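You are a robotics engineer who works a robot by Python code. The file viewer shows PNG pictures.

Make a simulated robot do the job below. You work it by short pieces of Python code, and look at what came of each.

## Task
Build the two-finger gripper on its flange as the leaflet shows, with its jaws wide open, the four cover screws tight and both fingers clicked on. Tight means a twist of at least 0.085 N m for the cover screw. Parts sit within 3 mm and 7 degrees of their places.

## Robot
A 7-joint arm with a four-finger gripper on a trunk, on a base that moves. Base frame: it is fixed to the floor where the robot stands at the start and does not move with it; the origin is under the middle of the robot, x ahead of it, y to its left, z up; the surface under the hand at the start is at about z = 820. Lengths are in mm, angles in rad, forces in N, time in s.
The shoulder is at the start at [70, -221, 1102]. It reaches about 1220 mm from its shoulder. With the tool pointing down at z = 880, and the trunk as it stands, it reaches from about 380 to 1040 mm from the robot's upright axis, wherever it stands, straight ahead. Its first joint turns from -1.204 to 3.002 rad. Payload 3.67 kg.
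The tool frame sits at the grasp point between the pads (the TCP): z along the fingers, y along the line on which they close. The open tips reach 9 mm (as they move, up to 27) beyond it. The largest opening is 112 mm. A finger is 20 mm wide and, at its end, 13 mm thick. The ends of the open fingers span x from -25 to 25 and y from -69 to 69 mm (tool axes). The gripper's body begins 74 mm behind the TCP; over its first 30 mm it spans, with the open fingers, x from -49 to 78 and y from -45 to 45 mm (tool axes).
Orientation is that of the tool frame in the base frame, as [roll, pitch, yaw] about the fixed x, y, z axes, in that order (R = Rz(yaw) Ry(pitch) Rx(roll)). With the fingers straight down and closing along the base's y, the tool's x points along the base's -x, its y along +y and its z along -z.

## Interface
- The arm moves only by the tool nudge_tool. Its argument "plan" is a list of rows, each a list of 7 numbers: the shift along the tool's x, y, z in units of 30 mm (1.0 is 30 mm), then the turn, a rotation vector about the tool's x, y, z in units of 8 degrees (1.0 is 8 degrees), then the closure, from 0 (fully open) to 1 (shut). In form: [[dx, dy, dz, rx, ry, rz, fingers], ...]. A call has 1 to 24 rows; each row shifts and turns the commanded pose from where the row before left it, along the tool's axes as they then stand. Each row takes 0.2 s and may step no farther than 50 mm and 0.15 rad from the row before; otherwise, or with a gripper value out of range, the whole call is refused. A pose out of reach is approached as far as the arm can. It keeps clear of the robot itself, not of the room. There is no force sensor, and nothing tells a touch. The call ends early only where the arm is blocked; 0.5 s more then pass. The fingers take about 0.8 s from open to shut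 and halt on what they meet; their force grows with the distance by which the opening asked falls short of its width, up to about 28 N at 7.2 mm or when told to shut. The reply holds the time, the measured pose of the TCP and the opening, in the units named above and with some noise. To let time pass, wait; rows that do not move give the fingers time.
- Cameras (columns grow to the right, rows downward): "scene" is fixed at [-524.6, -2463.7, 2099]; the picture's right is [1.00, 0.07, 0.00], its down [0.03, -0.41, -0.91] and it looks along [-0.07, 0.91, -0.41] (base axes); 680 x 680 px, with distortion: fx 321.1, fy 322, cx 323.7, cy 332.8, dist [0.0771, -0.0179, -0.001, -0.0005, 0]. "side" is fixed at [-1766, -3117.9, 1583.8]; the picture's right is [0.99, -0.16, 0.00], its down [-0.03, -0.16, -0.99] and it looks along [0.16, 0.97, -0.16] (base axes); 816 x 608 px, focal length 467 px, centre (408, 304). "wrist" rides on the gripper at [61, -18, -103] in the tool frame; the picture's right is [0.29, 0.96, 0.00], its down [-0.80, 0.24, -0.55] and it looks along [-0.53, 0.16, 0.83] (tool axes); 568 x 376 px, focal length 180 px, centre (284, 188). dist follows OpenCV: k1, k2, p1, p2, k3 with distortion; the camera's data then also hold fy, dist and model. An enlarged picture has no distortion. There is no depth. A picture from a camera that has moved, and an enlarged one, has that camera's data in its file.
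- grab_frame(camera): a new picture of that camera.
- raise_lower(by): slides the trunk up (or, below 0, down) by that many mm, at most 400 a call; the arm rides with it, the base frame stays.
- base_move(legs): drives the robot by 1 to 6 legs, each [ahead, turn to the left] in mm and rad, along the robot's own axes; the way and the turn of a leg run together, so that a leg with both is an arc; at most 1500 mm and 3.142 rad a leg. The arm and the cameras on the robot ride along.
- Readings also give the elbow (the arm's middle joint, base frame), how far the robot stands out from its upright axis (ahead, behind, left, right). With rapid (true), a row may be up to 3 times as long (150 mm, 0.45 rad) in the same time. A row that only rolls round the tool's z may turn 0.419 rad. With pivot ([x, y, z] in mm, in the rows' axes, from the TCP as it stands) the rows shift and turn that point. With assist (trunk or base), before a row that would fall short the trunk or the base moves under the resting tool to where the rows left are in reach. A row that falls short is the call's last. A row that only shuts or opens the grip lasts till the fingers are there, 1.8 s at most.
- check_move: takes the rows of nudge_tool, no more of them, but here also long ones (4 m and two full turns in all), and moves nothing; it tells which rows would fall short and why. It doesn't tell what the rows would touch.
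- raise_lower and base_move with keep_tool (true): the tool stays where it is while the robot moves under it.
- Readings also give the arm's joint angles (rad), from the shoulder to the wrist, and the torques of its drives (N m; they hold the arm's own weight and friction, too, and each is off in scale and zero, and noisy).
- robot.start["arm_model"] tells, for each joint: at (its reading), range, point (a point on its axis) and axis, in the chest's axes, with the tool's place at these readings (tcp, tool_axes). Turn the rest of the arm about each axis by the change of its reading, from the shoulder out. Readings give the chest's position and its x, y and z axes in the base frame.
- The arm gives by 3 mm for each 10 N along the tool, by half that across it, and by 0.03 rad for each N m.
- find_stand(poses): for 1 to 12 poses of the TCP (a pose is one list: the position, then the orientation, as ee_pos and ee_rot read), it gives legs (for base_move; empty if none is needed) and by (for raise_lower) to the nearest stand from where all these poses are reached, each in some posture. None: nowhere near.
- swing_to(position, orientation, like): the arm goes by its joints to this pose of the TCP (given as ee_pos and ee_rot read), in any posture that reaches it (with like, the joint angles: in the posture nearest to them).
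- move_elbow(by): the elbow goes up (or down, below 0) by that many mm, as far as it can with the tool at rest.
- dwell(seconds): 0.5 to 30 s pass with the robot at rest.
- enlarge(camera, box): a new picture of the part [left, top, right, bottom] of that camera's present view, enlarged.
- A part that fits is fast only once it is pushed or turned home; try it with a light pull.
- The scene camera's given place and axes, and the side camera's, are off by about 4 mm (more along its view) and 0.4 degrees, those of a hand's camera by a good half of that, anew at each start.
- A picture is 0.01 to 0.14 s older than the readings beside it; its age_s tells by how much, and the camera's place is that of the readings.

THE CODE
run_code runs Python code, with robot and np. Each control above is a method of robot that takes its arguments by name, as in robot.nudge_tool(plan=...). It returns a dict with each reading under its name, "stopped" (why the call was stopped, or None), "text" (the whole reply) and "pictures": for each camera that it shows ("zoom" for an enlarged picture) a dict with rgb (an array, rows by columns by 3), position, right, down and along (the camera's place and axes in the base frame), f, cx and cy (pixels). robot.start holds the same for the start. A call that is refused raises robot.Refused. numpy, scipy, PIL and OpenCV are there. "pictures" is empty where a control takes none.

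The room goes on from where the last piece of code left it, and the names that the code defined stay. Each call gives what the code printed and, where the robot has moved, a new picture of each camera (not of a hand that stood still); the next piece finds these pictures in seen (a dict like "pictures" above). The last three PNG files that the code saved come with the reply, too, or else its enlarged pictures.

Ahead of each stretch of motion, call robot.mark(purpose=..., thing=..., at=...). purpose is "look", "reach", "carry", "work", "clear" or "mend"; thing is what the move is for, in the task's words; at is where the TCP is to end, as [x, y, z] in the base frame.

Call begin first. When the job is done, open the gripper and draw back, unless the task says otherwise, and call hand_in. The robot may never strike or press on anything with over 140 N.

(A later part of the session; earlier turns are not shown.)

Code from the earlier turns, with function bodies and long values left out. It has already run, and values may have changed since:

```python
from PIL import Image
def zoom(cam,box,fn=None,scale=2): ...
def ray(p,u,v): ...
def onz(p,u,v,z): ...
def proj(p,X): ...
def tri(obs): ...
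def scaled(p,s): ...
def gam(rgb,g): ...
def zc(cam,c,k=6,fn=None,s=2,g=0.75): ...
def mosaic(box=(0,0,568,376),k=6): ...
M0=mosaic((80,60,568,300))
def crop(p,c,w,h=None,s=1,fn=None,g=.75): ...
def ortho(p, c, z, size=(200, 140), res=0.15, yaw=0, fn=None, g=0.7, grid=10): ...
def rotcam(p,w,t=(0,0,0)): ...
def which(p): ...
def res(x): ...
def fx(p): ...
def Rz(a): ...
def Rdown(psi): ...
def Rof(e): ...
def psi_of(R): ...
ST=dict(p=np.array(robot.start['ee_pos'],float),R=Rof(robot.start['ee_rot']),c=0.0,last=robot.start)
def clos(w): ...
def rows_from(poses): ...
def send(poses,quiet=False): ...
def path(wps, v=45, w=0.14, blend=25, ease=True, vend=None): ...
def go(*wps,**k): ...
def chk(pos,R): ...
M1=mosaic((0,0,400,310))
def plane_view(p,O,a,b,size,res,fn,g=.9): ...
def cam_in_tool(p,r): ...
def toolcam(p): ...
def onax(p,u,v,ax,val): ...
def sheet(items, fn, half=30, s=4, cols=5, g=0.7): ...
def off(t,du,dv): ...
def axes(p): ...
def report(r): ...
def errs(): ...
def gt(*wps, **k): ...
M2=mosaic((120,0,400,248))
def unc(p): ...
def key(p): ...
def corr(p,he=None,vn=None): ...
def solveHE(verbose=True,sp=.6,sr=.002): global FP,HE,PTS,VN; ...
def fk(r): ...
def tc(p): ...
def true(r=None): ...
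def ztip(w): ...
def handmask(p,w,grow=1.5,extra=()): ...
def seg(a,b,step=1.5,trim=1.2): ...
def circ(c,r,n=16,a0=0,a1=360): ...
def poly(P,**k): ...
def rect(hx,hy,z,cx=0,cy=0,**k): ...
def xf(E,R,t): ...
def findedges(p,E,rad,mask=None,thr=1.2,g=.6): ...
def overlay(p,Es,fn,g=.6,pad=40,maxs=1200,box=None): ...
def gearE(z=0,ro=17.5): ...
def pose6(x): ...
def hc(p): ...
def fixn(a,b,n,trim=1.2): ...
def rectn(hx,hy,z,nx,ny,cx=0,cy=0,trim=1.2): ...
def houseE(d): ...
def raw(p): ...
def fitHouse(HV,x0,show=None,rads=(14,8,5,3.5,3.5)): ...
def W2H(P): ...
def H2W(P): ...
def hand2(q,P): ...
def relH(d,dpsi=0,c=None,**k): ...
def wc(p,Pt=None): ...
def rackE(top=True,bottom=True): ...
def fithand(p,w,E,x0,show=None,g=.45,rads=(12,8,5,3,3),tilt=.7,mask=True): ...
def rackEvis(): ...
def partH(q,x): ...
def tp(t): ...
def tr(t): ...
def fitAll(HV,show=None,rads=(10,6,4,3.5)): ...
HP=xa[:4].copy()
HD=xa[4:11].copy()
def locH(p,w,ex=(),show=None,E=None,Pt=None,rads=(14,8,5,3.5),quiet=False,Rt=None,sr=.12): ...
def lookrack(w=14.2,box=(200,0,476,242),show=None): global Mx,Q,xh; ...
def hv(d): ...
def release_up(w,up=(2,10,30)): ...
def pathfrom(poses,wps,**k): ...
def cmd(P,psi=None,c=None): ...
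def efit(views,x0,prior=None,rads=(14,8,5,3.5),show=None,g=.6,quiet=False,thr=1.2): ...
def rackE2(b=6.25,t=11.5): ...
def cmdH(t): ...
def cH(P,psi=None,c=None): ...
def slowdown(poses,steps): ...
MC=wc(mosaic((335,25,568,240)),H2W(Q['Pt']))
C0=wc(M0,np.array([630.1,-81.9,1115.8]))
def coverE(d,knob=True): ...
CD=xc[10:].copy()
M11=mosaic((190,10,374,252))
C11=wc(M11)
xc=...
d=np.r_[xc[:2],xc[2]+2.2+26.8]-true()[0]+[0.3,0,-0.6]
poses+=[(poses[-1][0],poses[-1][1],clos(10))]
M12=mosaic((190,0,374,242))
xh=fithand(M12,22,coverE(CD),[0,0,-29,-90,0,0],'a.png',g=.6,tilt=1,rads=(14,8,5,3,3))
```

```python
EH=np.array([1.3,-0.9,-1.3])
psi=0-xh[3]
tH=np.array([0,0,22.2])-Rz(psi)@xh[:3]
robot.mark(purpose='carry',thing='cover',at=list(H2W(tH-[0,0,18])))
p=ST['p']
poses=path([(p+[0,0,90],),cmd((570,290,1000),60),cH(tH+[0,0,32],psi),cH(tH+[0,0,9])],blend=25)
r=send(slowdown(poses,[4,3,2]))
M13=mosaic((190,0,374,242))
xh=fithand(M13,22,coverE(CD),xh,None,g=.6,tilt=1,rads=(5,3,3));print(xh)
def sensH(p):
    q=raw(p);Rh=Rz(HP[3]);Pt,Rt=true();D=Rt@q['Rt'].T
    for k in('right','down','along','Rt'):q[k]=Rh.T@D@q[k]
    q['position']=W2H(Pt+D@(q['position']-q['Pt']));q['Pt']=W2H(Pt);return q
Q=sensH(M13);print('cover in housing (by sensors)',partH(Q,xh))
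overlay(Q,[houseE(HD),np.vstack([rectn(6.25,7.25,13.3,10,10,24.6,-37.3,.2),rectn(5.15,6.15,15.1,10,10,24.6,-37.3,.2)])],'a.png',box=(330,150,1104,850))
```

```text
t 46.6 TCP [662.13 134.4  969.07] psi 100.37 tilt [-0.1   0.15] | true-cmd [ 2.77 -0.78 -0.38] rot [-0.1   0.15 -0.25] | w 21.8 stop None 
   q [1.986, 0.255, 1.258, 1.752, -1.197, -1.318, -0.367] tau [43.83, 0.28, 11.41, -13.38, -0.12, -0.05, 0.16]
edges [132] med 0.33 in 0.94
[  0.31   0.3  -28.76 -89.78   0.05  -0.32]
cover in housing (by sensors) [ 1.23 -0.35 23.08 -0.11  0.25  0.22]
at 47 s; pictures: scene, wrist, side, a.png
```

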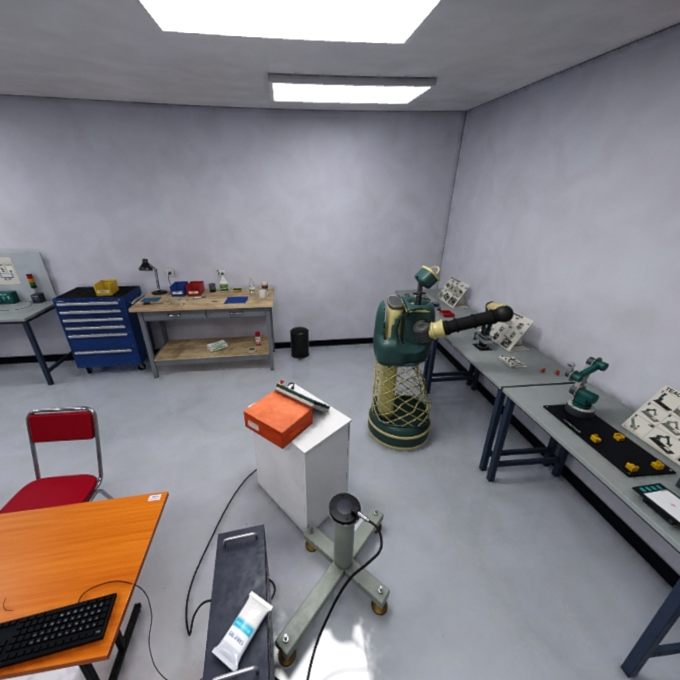

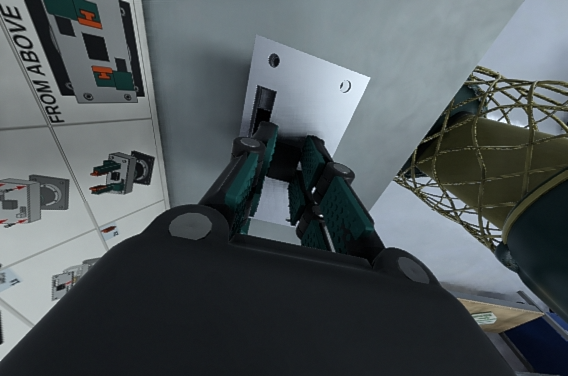

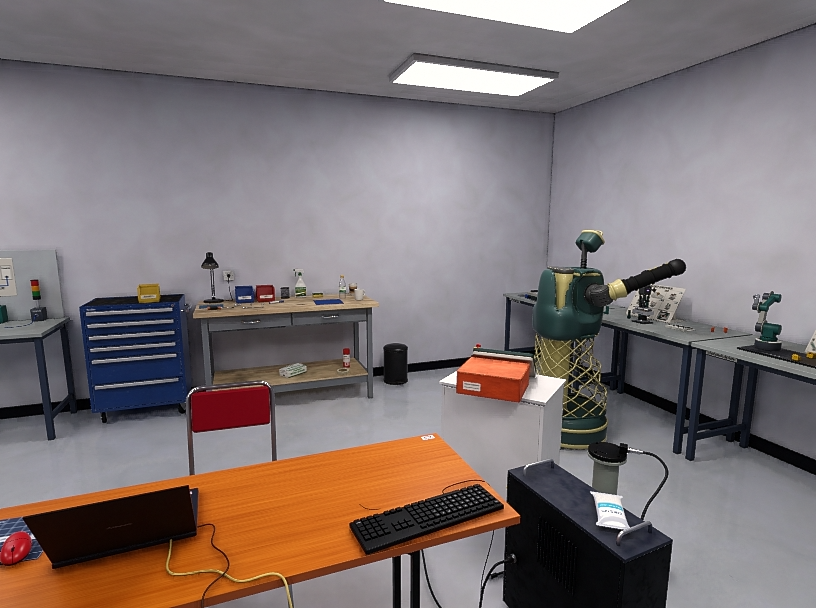

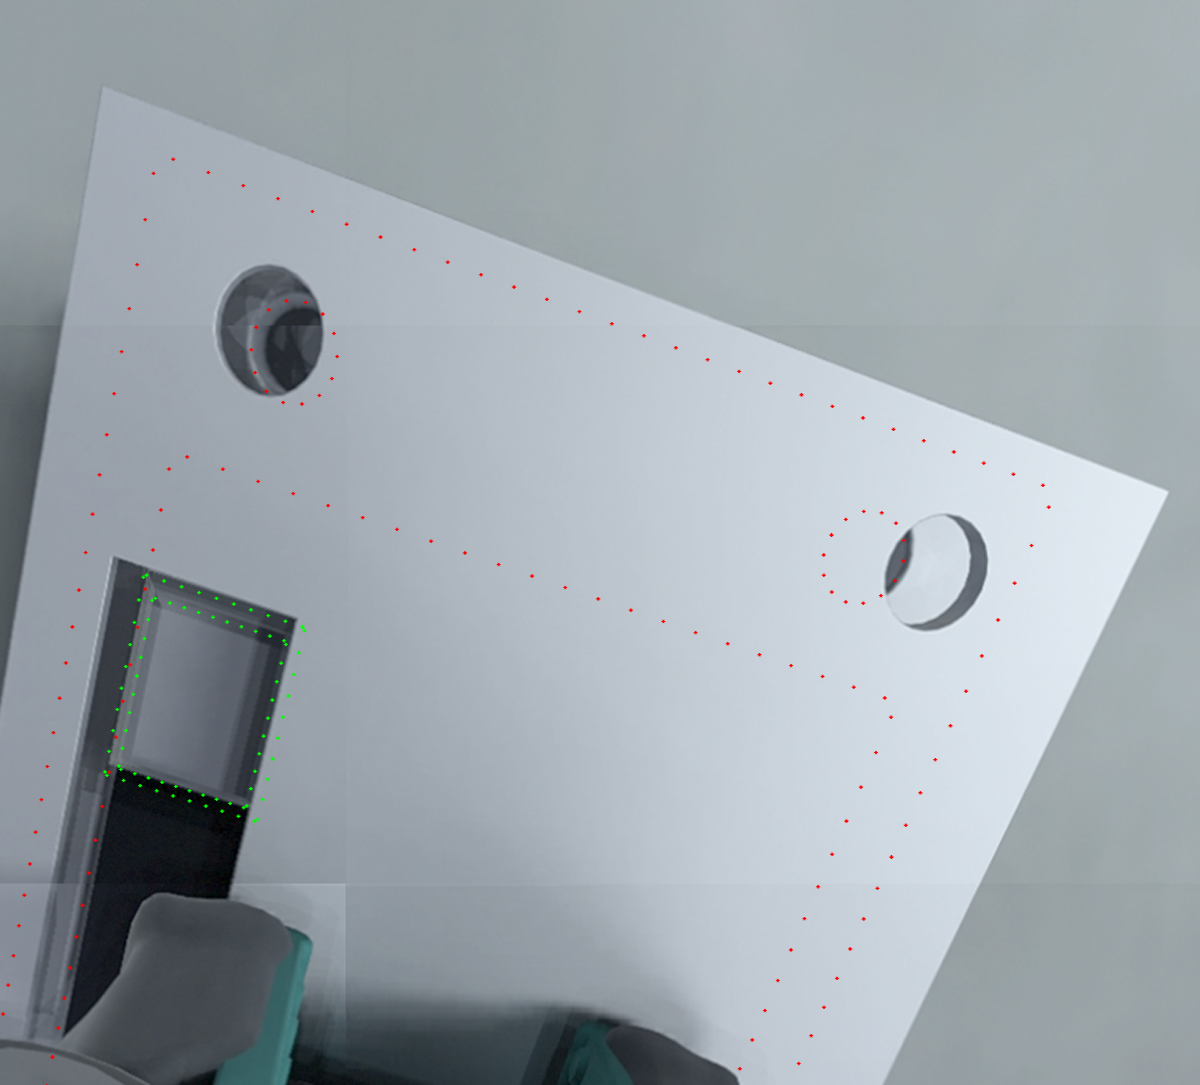

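```python
p0=ST['p'].copy();Rr=Rz(.1)@ST['R'];c=ST['c']
poses=[(p0+hv((-1.3*min(1,.7+k*.3),-.1,-z)),Rr,c) for k,z in enumerate((1.0,2.5,4.5,7,10.5,14,16.5,17.5))]
r=send(poses);print(r['elbow'])
M14=mosaic((190,0,374,242))
xh=fithand(M14,22,coverE(CD),xh,None,g=.6,tilt=1,rads=(5,3,3));print(xh)
Q=sensH(M14);print('cover in housing (by sensors)',partH(Q,xh))
overlay(Q,[np.vstack([circ((sx*24.05,-61,0),3.65,24) for sx in(1,-1)]+[rectn(HD[0],HD[1],0,28,50)]),np.vstack([rectn(6.25,7.25,13.3,10,10,24.6,-37.7,.2),rectn(5.15,6.15,15.1,10,10,24.6,-37.7,.2)])],'a.png',box=(330,150,1104,850))
```

```text
t 48.4 TCP [659.46 134.88 951.15] psi 100.33 tilt [-0.19  0.09] | true-cmd [ 1.36  0.04 -0.8 ] rot [-0.19  0.09 -0.39] | w 21.8 stop None 
   q [1.977, 0.25, 1.237, 1.766, -1.213, -1.292, -0.354] tau [42.58, -0.98, 10.95, -11.73, 0.69, -0.34, 0.16]
[545.1, -317.1, 1297.2]
edges [123] med 0.26 in 0.91
[  0.3    0.3  -28.83 -89.78   0.23  -0.36]
cover in housing (by sensors) [-1.28  0.55  5.09 -0.14  0.2   0.35]
at 48 s; pictures: scene, wrist, side, a.png
```

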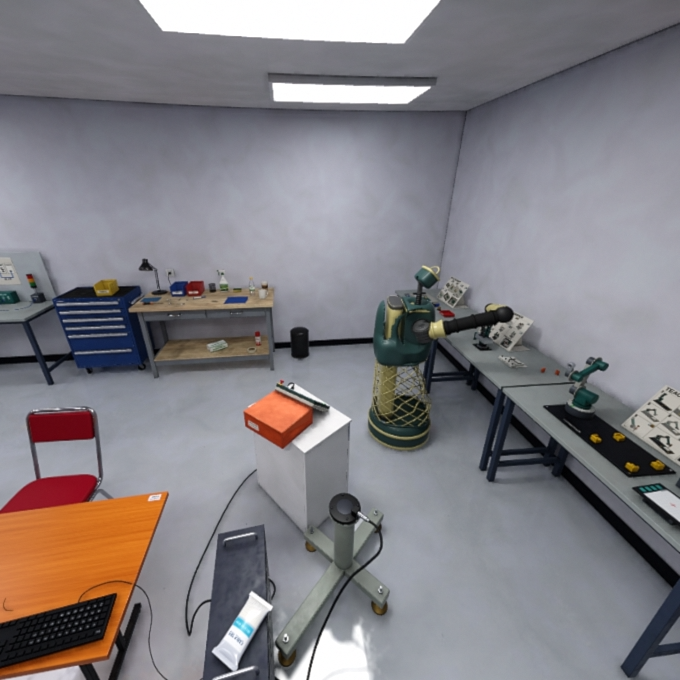

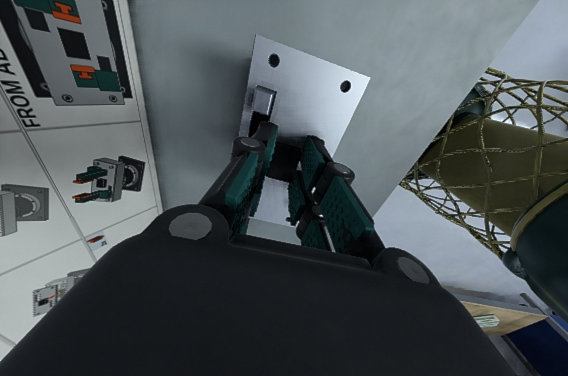

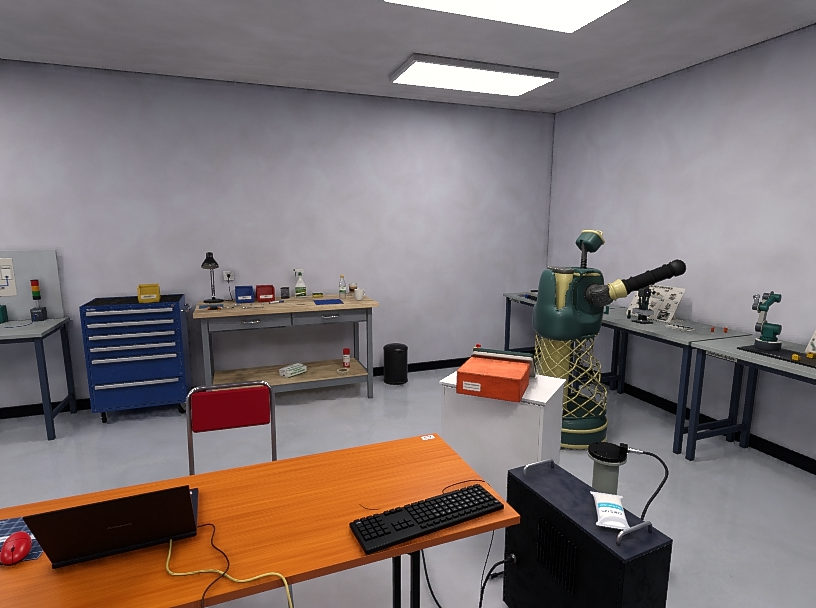

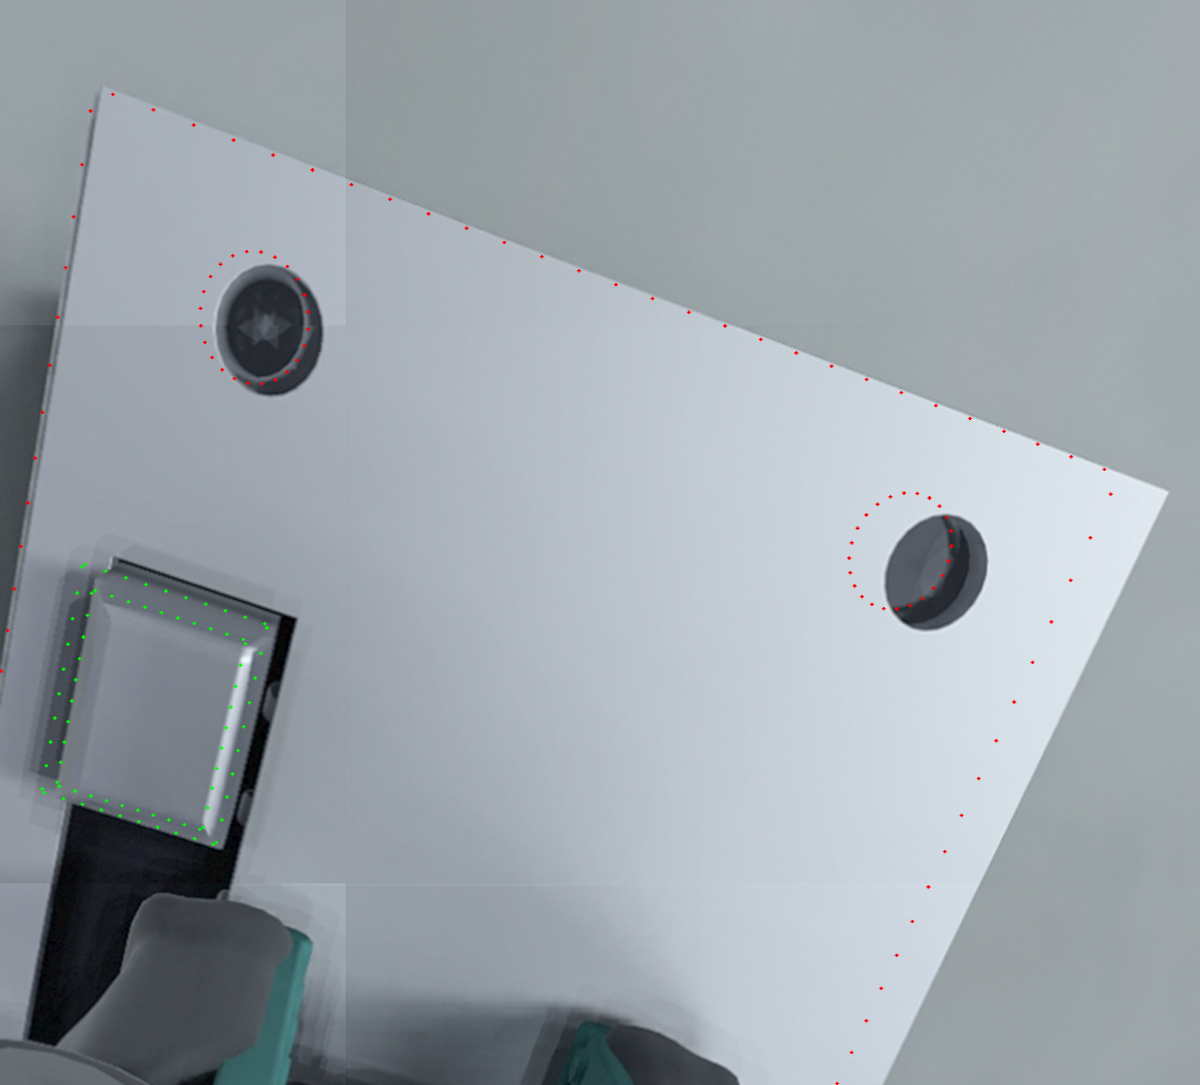

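```python
def lookcover():
    global xh,Q,Mx
    Mx=mosaic((230,20,376,142))
    xh=fithand(Mx,22,coverE(CD),xh,None,g=.6,tilt=1,rads=(5,3,3));print(xh)
    Q=sensH(Mx);print('cover in housing (by sensors)',partH(Q,xh))
    overlay(Q,[np.vstack([circ((sx*24.05,-61,0),3.65,24) for sx in(1,-1)]+[rectn(HD[0],HD[1],0,28,50)]),np.vstack([rectn(6.25,7.25,13.3,10,10,24.6,-37.7,.2)])],'a.png',box=(90,30,864,730))
p0=ST['p'].copy();Rr=Rz(.15)@ST['R'];c=ST['c']
r=send([(p0+hv((1.3,-.4,0)),Rr,c),(p0+hv((1.3,-.4,-.8)),Rr,c),(p0+hv((1.3,-.4,-1.5)),Rr,c)])
lookcover()
```

```text
t 49.2 TCP [661.31 133.7  950.32] psi 100.88 tilt [-0.2   0.07] | true-cmd [ 1.86 -0.99 -0.13] rot [-0.2   0.07  0.01] | w 21.8 stop None 
   q [1.976, 0.25, 1.236, 1.763, -1.215, -1.292, -0.367] tau [43.01, -0.44, 10.28, -12.73, -0.18, 0.01, 0.2]
edges [123] med 0.15 in 0.94
[  0.31   0.31 -28.78 -89.77  -0.01  -0.25]
cover in housing (by sensors) [ 0.31 -0.95  4.31  0.41  0.07  0.09]
at 49 s; pictures: scene, wrist, side, a.png
```

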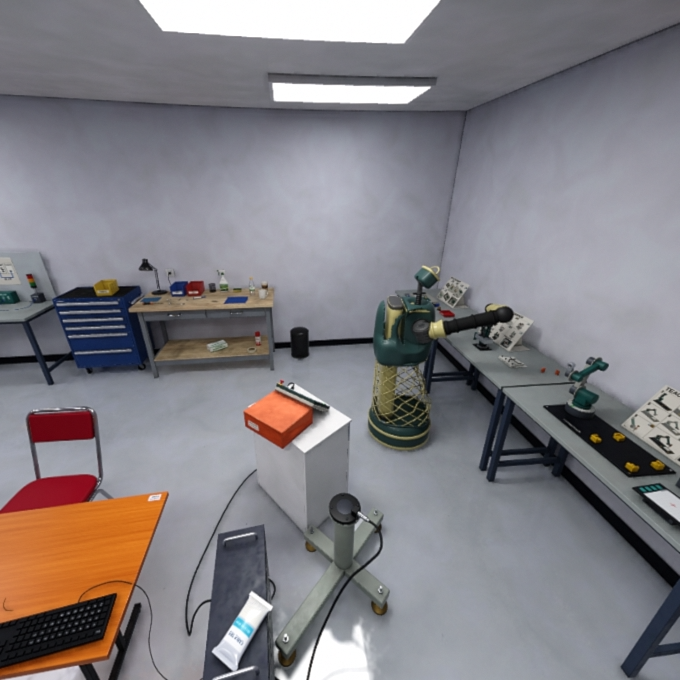

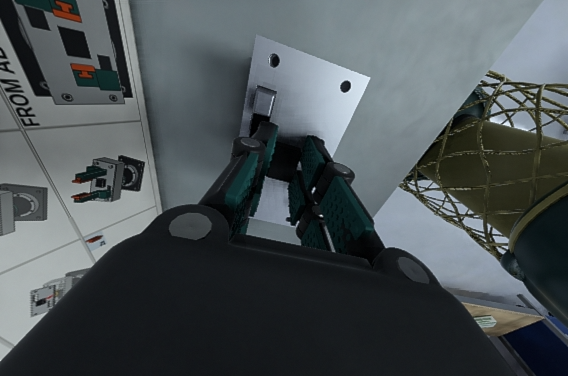

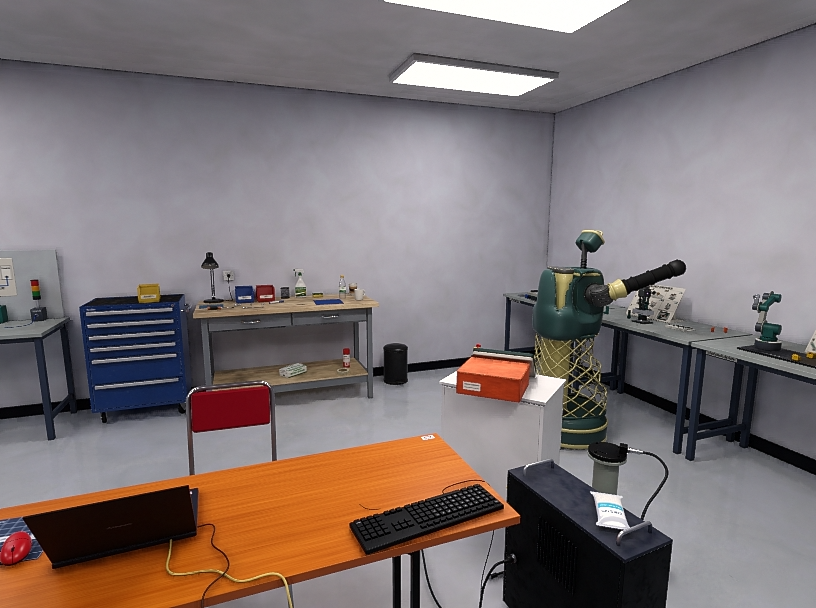

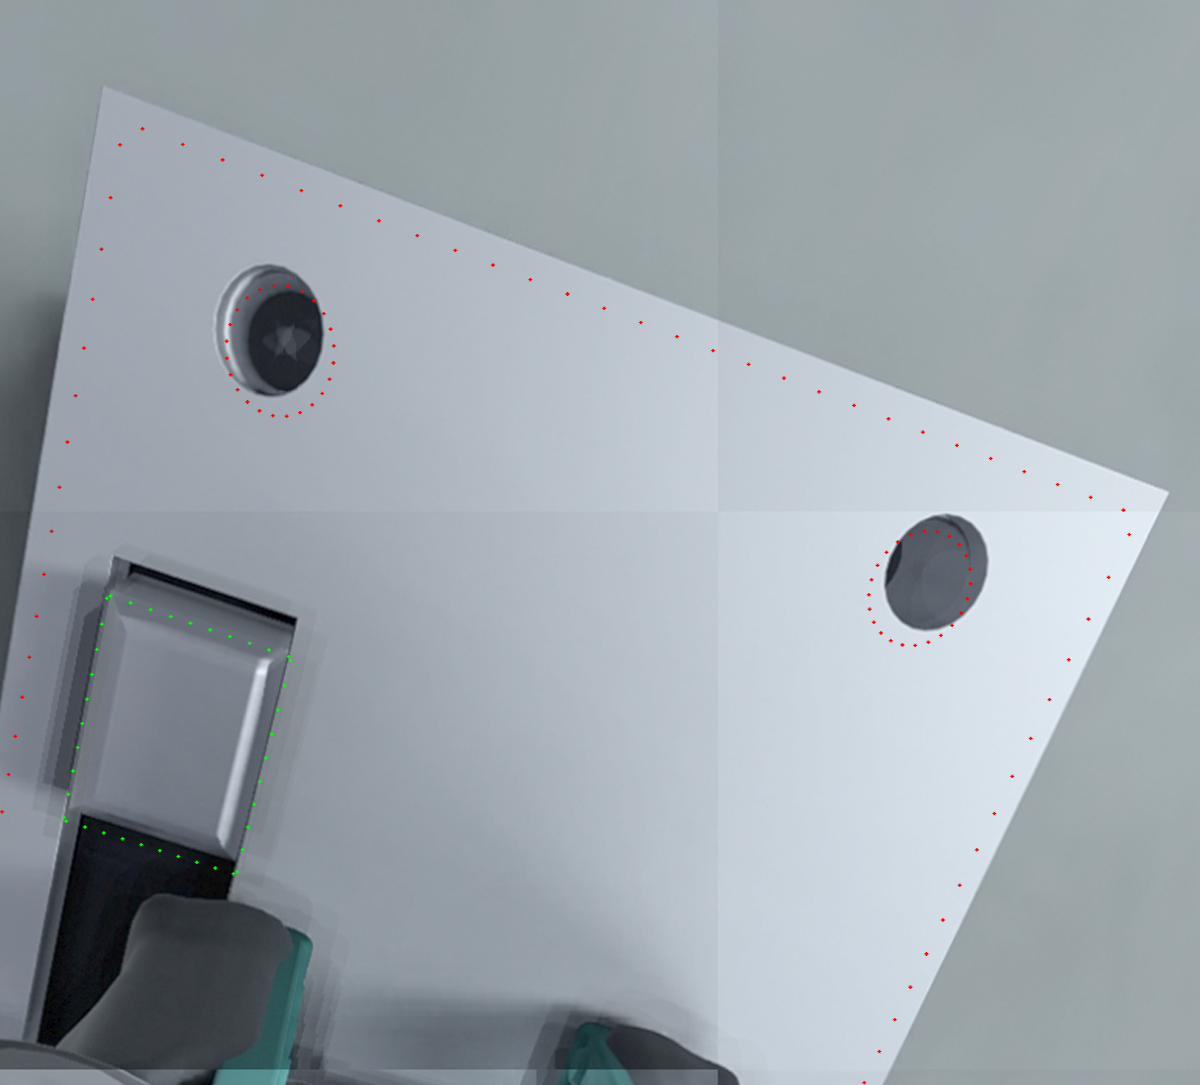

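```python
p0=ST['p'].copy();Rr=Rz(-.15)@ST['R'];c=ST['c']
r=send([(p0+hv((0,0,-.5)),Rr,c),(p0+hv((0,0,-1.2)),Rr,c),(p0+hv((0,0,-1.8)),Rr,c)])
lookcover()
```

```text
t 50.1 TCP [661.33 133.76 950.33] psi 100.88 tilt [-0.15 -0.01] | true-cmd [ 1.87 -0.93  1.67] rot [-0.15 -0.01  0.16] | w 21.8 stop None 
   q [1.976, 0.25, 1.236, 1.763, -1.215, -1.29, -0.367] tau [40.22, -1.22, 8.34, -12.25, -0.04, -0.54, 0.08]
edges [123] med 0.17 in 0.93
[  0.31   0.32 -28.77 -89.79  -0.03  -0.27]
cover in housing (by sensors) [ 0.38 -0.87  4.33  0.39  0.12 -0.01]
at 50 s; pictures: scene, wrist, side, a.png
```

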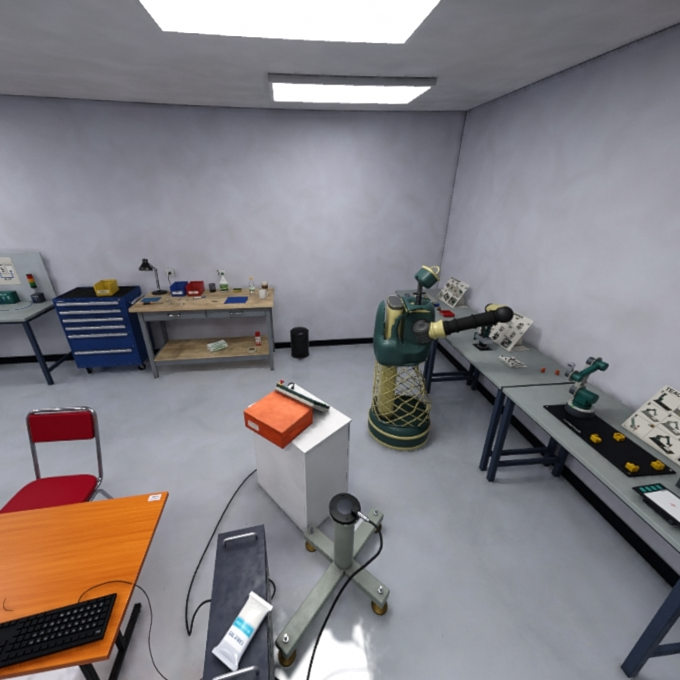

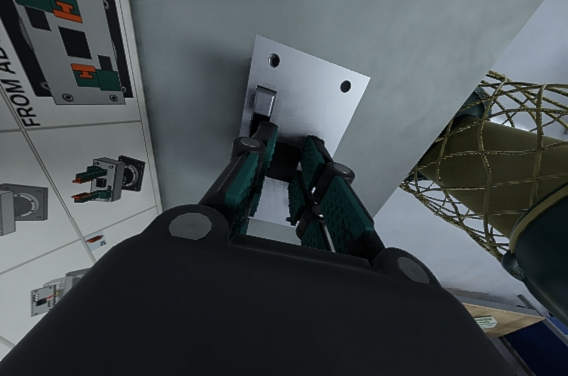

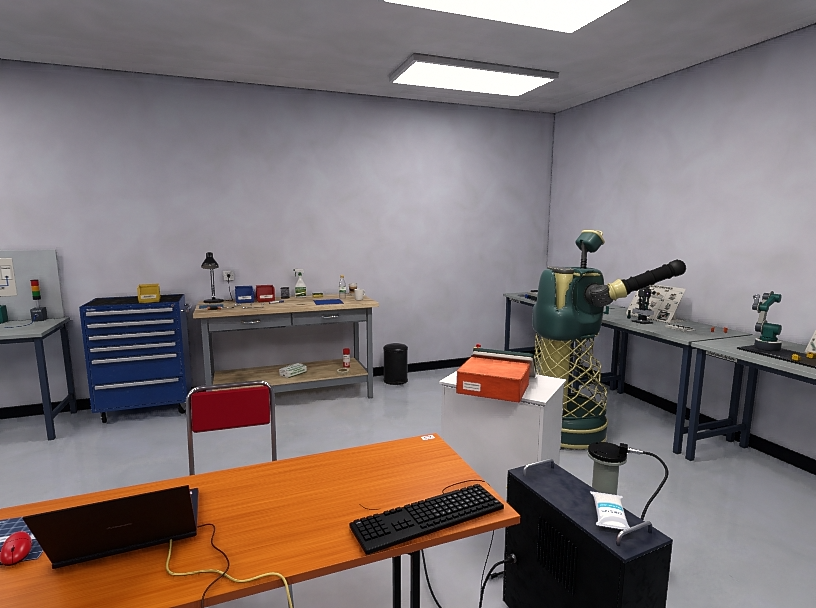

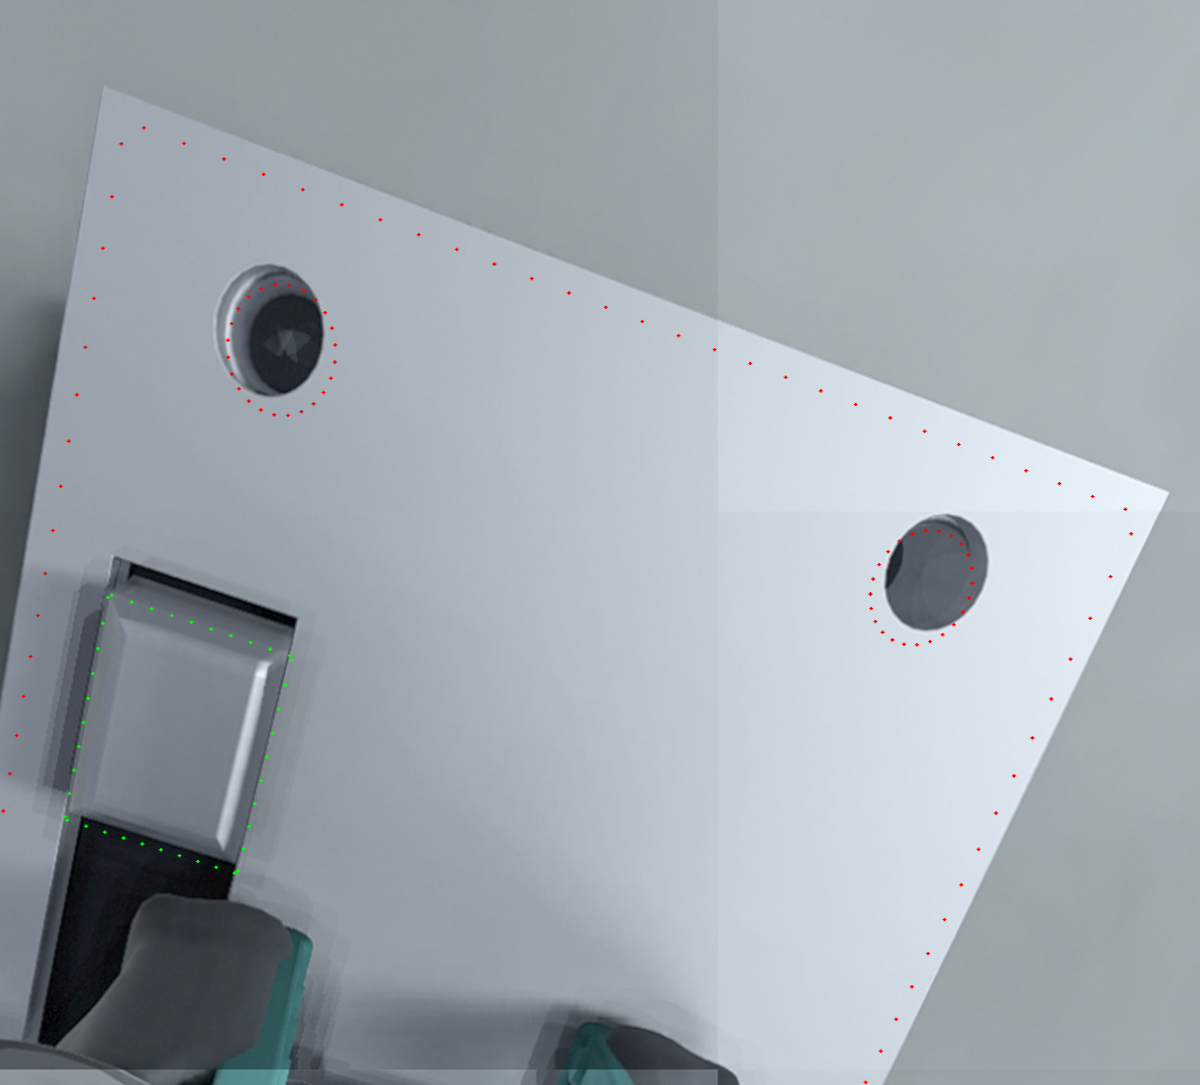

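```python
p0=ST['p'].copy();Rr=Rz(-.25)@ST['R'];c=ST['c']
r=send([(p0+hv((0,0.15,1.2)),Rr,c),(p0+hv((0,0.25,1.8)),Rr,c)])
lookcover()
```

```text
t 50.7 TCP [661.06 133.23 949.79] psi 100.43 tilt [-0.14 -0.02] | true-cmd [ 1.65 -1.7  -0.66] rot [-0.14 -0.02 -0.05] | w 21.8 stop None 
   q [1.969, 0.253, 1.244, 1.763, -1.222, -1.299, -0.356] tau [43.31, 0.1, 10.22, -13.31, 0.12, 0.1, 0.14]
edges [123] med 0.17 in 0.93
[  0.3    0.33 -28.67 -89.79  -0.09  -0.34]
cover in housing (by sensors) [ 0.01 -1.34  3.89 -0.07  0.21 -0.08]
at 51 s; pictures: scene, wrist, side, a.png
```

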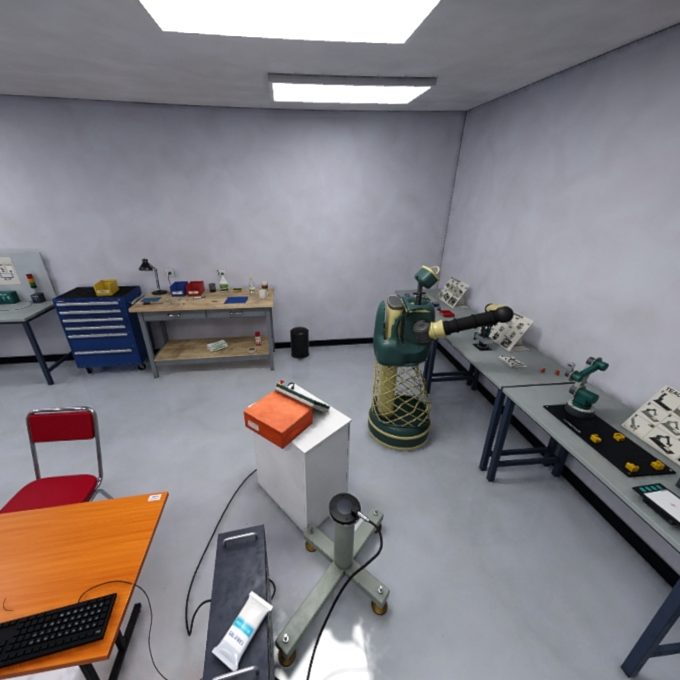

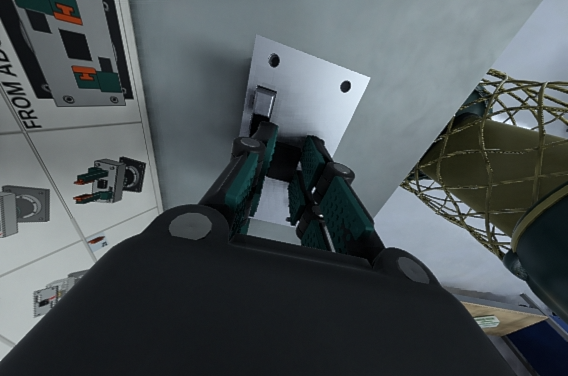

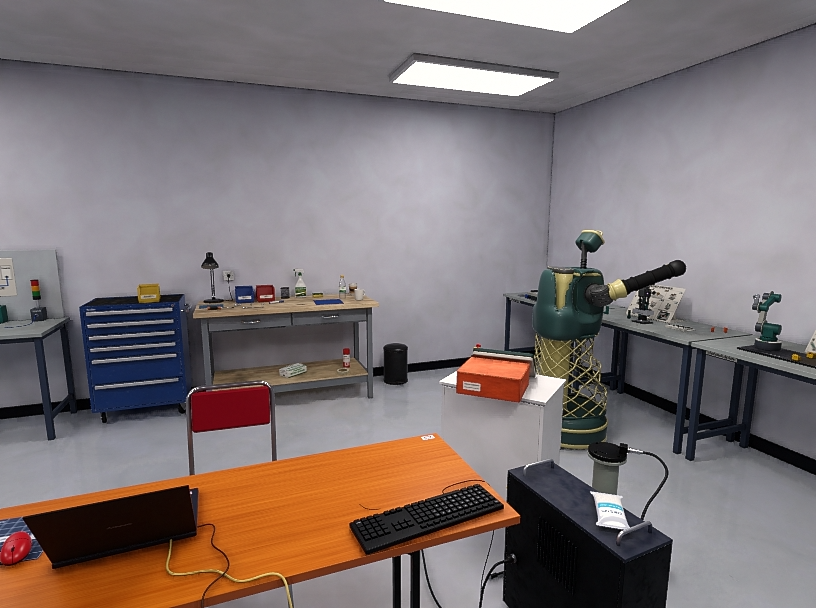

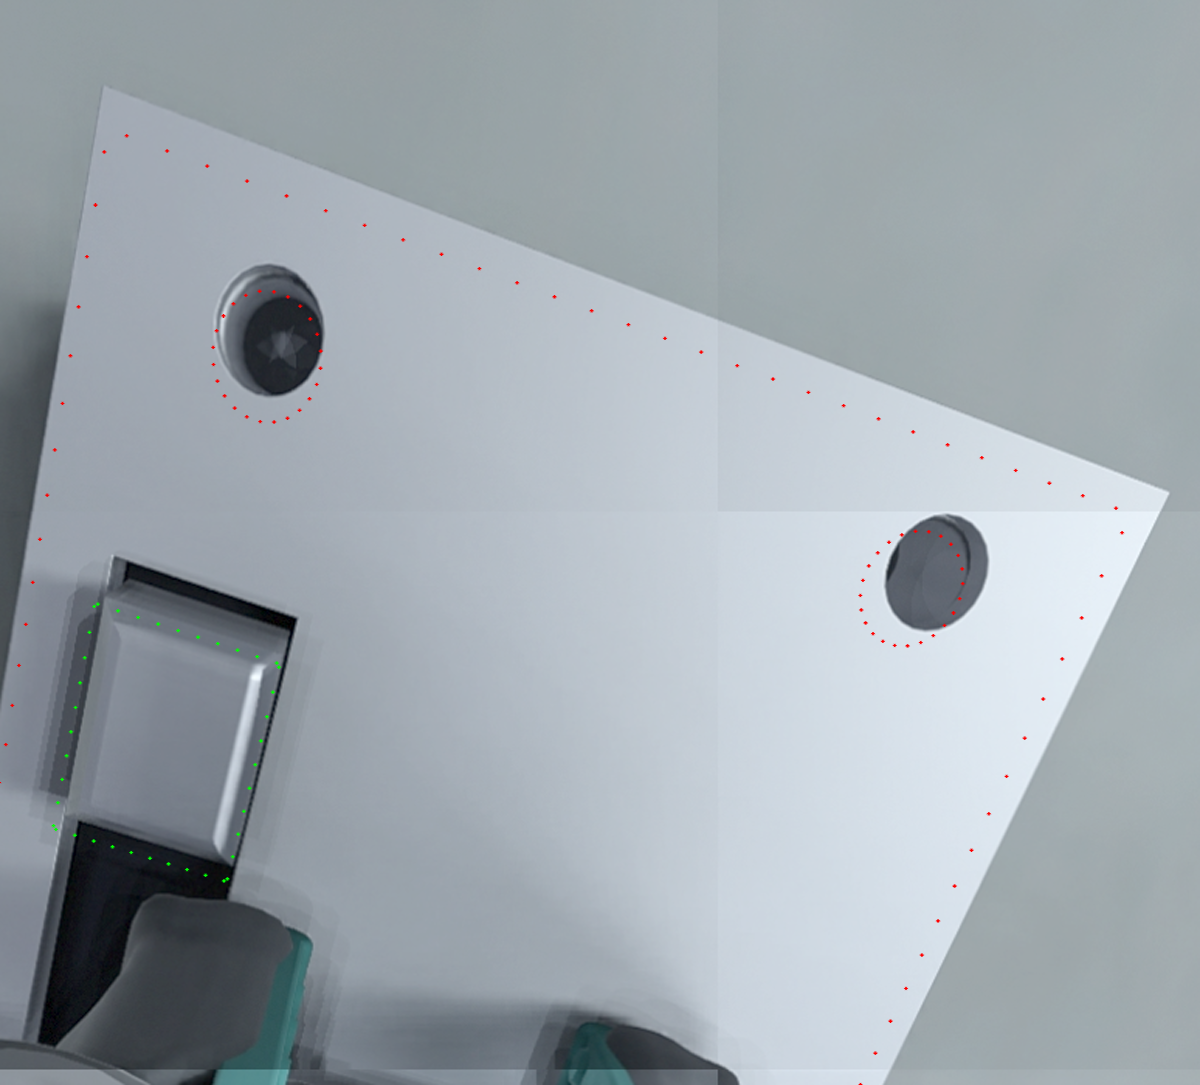

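```python
robot.mark(purpose='clear',thing='cover',at=list(true()[0]+[0,0,35]))
p0=ST['p'].copy();Rr=ST['R']
r=send([(p0,Rr,clos(30))]+[(p0+[0,0,u],Rr,clos(30)) for u in(3,14,35)],quiet=True)
M15=mosaic((190,0,374,242))
def lidE(z=4.1): return coverE(CD)+[0,0,z,0,0,0]
Q=locH(M15,30,[],'b.png',E=lidE())
S4=np.array([738.9,-64.8,844.5]);ps=100.7
T=S4+Rz(ps)@[12,0,0]
robot.mark(purpose='reach',thing='cover screw',at=[T[0],T[1],865])
r=go(cmd((715,0,965),ps,clos(22)),cmd(T+[0,0,70]),cmd(T+[0,0,45]),blend=25)
M16=mosaic((190,0,374,182));C16=wc(M16)
Image.fromarray(gam(M16['rgb'],.5)).save('a.png')
```

```text
edges [154] med 0.27 in 0.97
corr [-0.04  0.42  0.55  0.02  0.02  0.07] hand in housing [ 1.53  0.45 66.37] psi 89.73 tilt [-0.03 -0.01]
t 54.2 TCP [736.91 -53.52 889.11] psi 101.04 tilt [-0.12  0.1 ] | true-cmd [ 1.64 -1.41 -1.49] rot [-0.12  0.1   0.14] | w 21.5 stop None 
   q [1.915, 0.532, 1.138, 1.775, -1.321, -1.276, -0.623] tau [44.35, -4.75, 10.91, -11.01, -0.18, 0.09, 0.24]
at 54 s; pictures: scene, wrist, side, b.png, a.png
```

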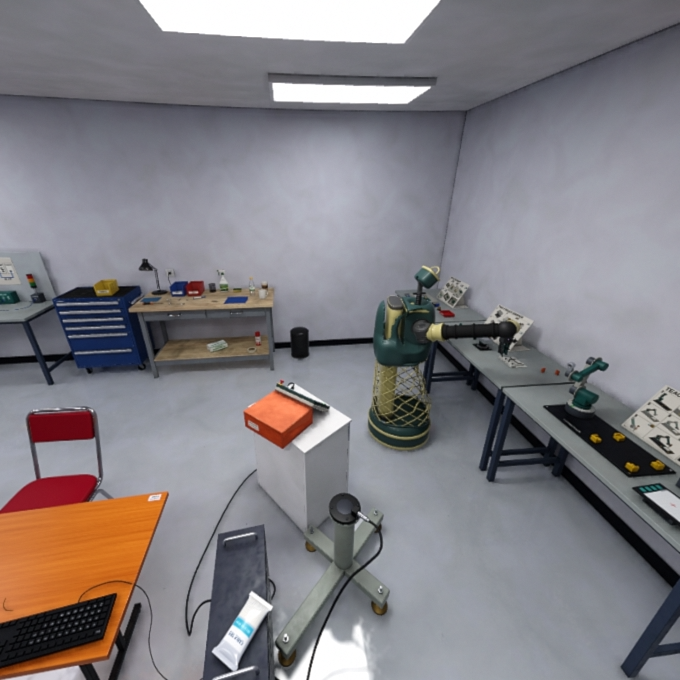

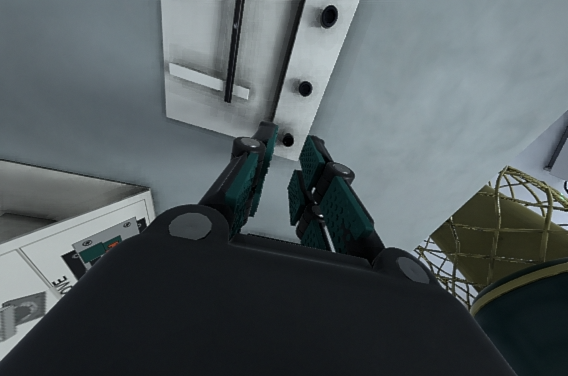

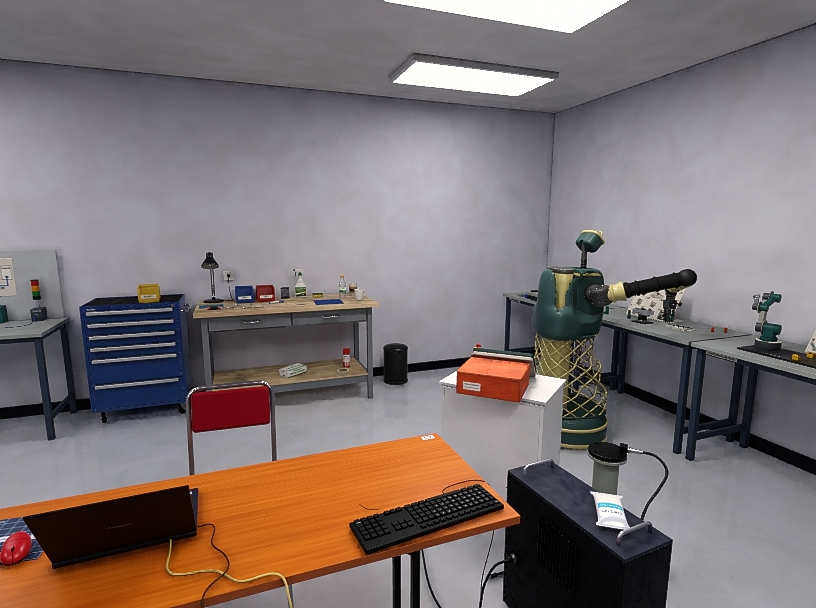

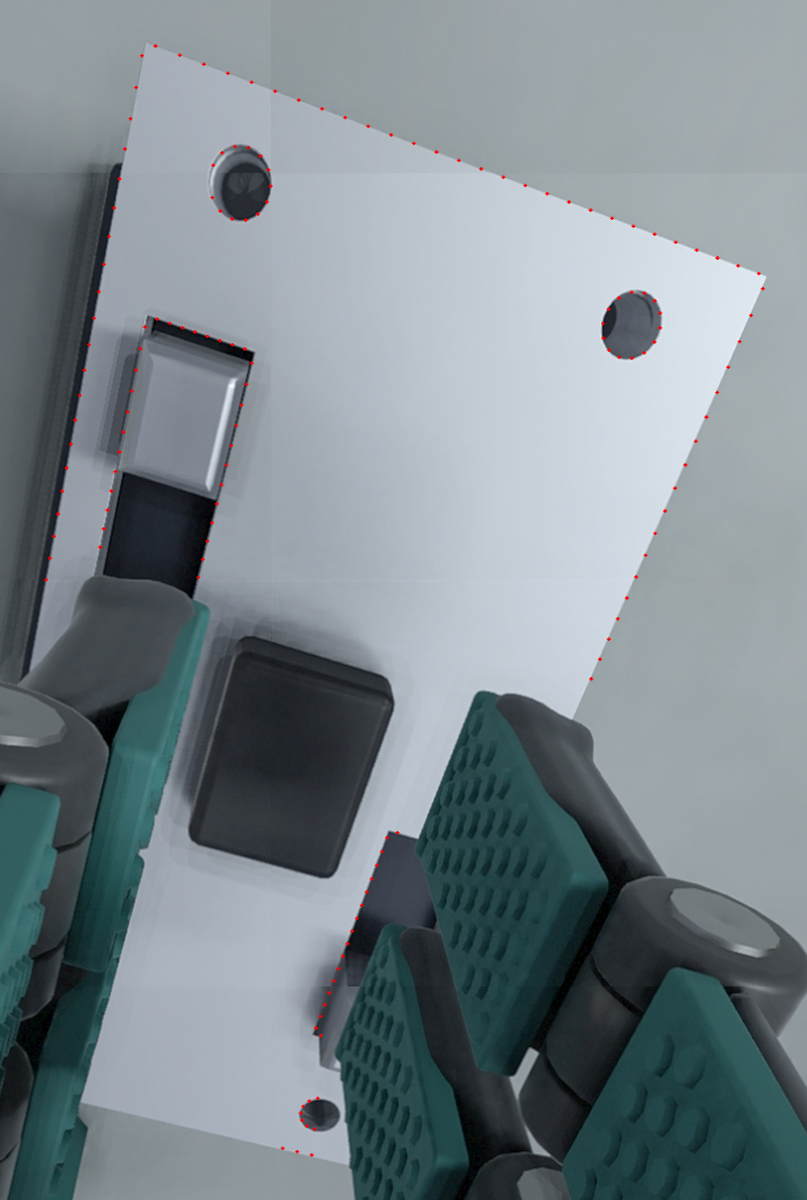

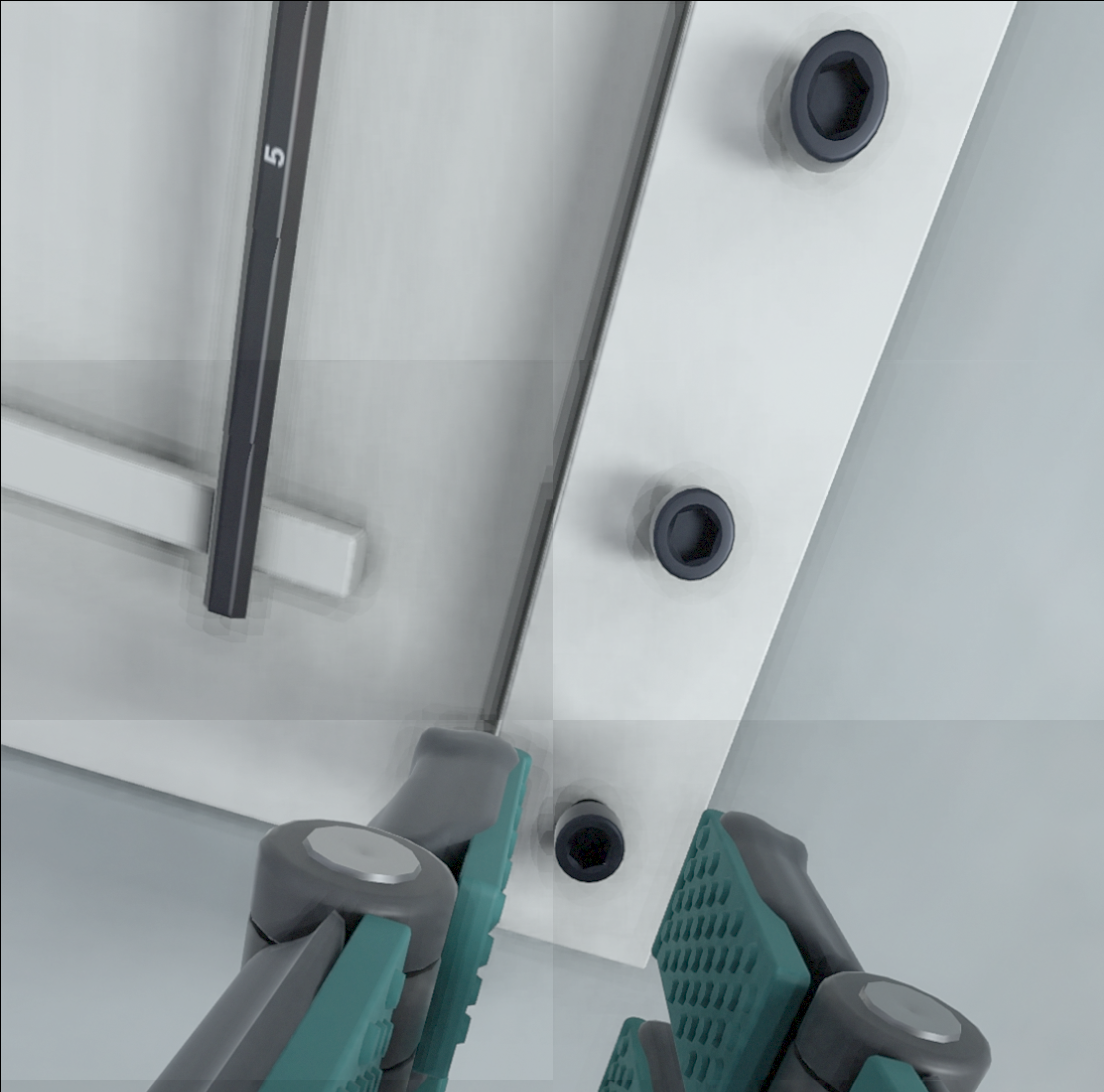

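```python
print(ST['last']['elbow'])
C1w=wc(M1,np.array([699.3,-1.0,964.6]));C2w=wc(M2,np.array([700.2,-1.0,861.7]))
def headE(c,cam,r=5.,h=6.,n=14):
    a=np.degrees(np.arctan2(c[1]-cam[1],c[0]-cam[0]))
    return np.vstack([circ((c[0],c[1],c[2]-.3),r,n,a-88,a+88),circ((c[0],c[1],c[2]-h),r,n//2,a+120,a+240)])
S0=np.array([[738.9,-64.8],[746.3,-104.1],[753.8,-143.4],[761.2,-182.7]])
vs=[(C16,[0,1,2],None),(C0,[0,1,2,3],None),(C2w,[0],None),(C1w,[0],None)]
views=[]
for k,(p,ids,m) in enumerate(vs):
    views.append((p,m,lambda x,k=k,p=p,ids=ids:np.vstack([xf(headE([*S0[i],844.5],p['position'],x[9],x[10]),np.eye(3),np.r_[x[2*i:2*i+2]-S0[i],x[8]-844.5]+x[11+3*k:14+3*k]) for i in ids])))
x=efit(views,np.r_[S0.ravel(),844.5,5,6,np.zeros(12)],lambda x:np.r_[x[11:]/.45,(x[9]-5)/.05,(x[10]-6)/.5],rads=(12,8,5,3,3),show=['a.png','b.png'],g=.8,thr=3)
print(x[:8].reshape(4,2),x[8:11],x[11:].reshape(-1,3))
SCR=np.c_[x[:8].reshape(4,2),np.full(4,x[8])];print(np.linalg.norm(np.diff(SCR,axis=0),axis=1));off16=x[11:14]
```

```text
[511.9, -456.4, 1245.9]
edges [48, 75, 20, 21] med 0.34 in 0.82
[[ 738.33  -64.2 ]
 [ 745.69 -103.78]
 [ 753.57 -141.98]
 [ 761.14 -181.36]] [847.51   4.92   6.13] [[-0.57 -0.35 -0.1 ]
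 [ 0.33  0.69  0.24]
 [ 0.21 -0.07 -0.1 ]
 [ 0.04 -0.26 -0.04]]
[40.27 39.   40.1 ]
at 54 s; pictures: a.png, b.png
```

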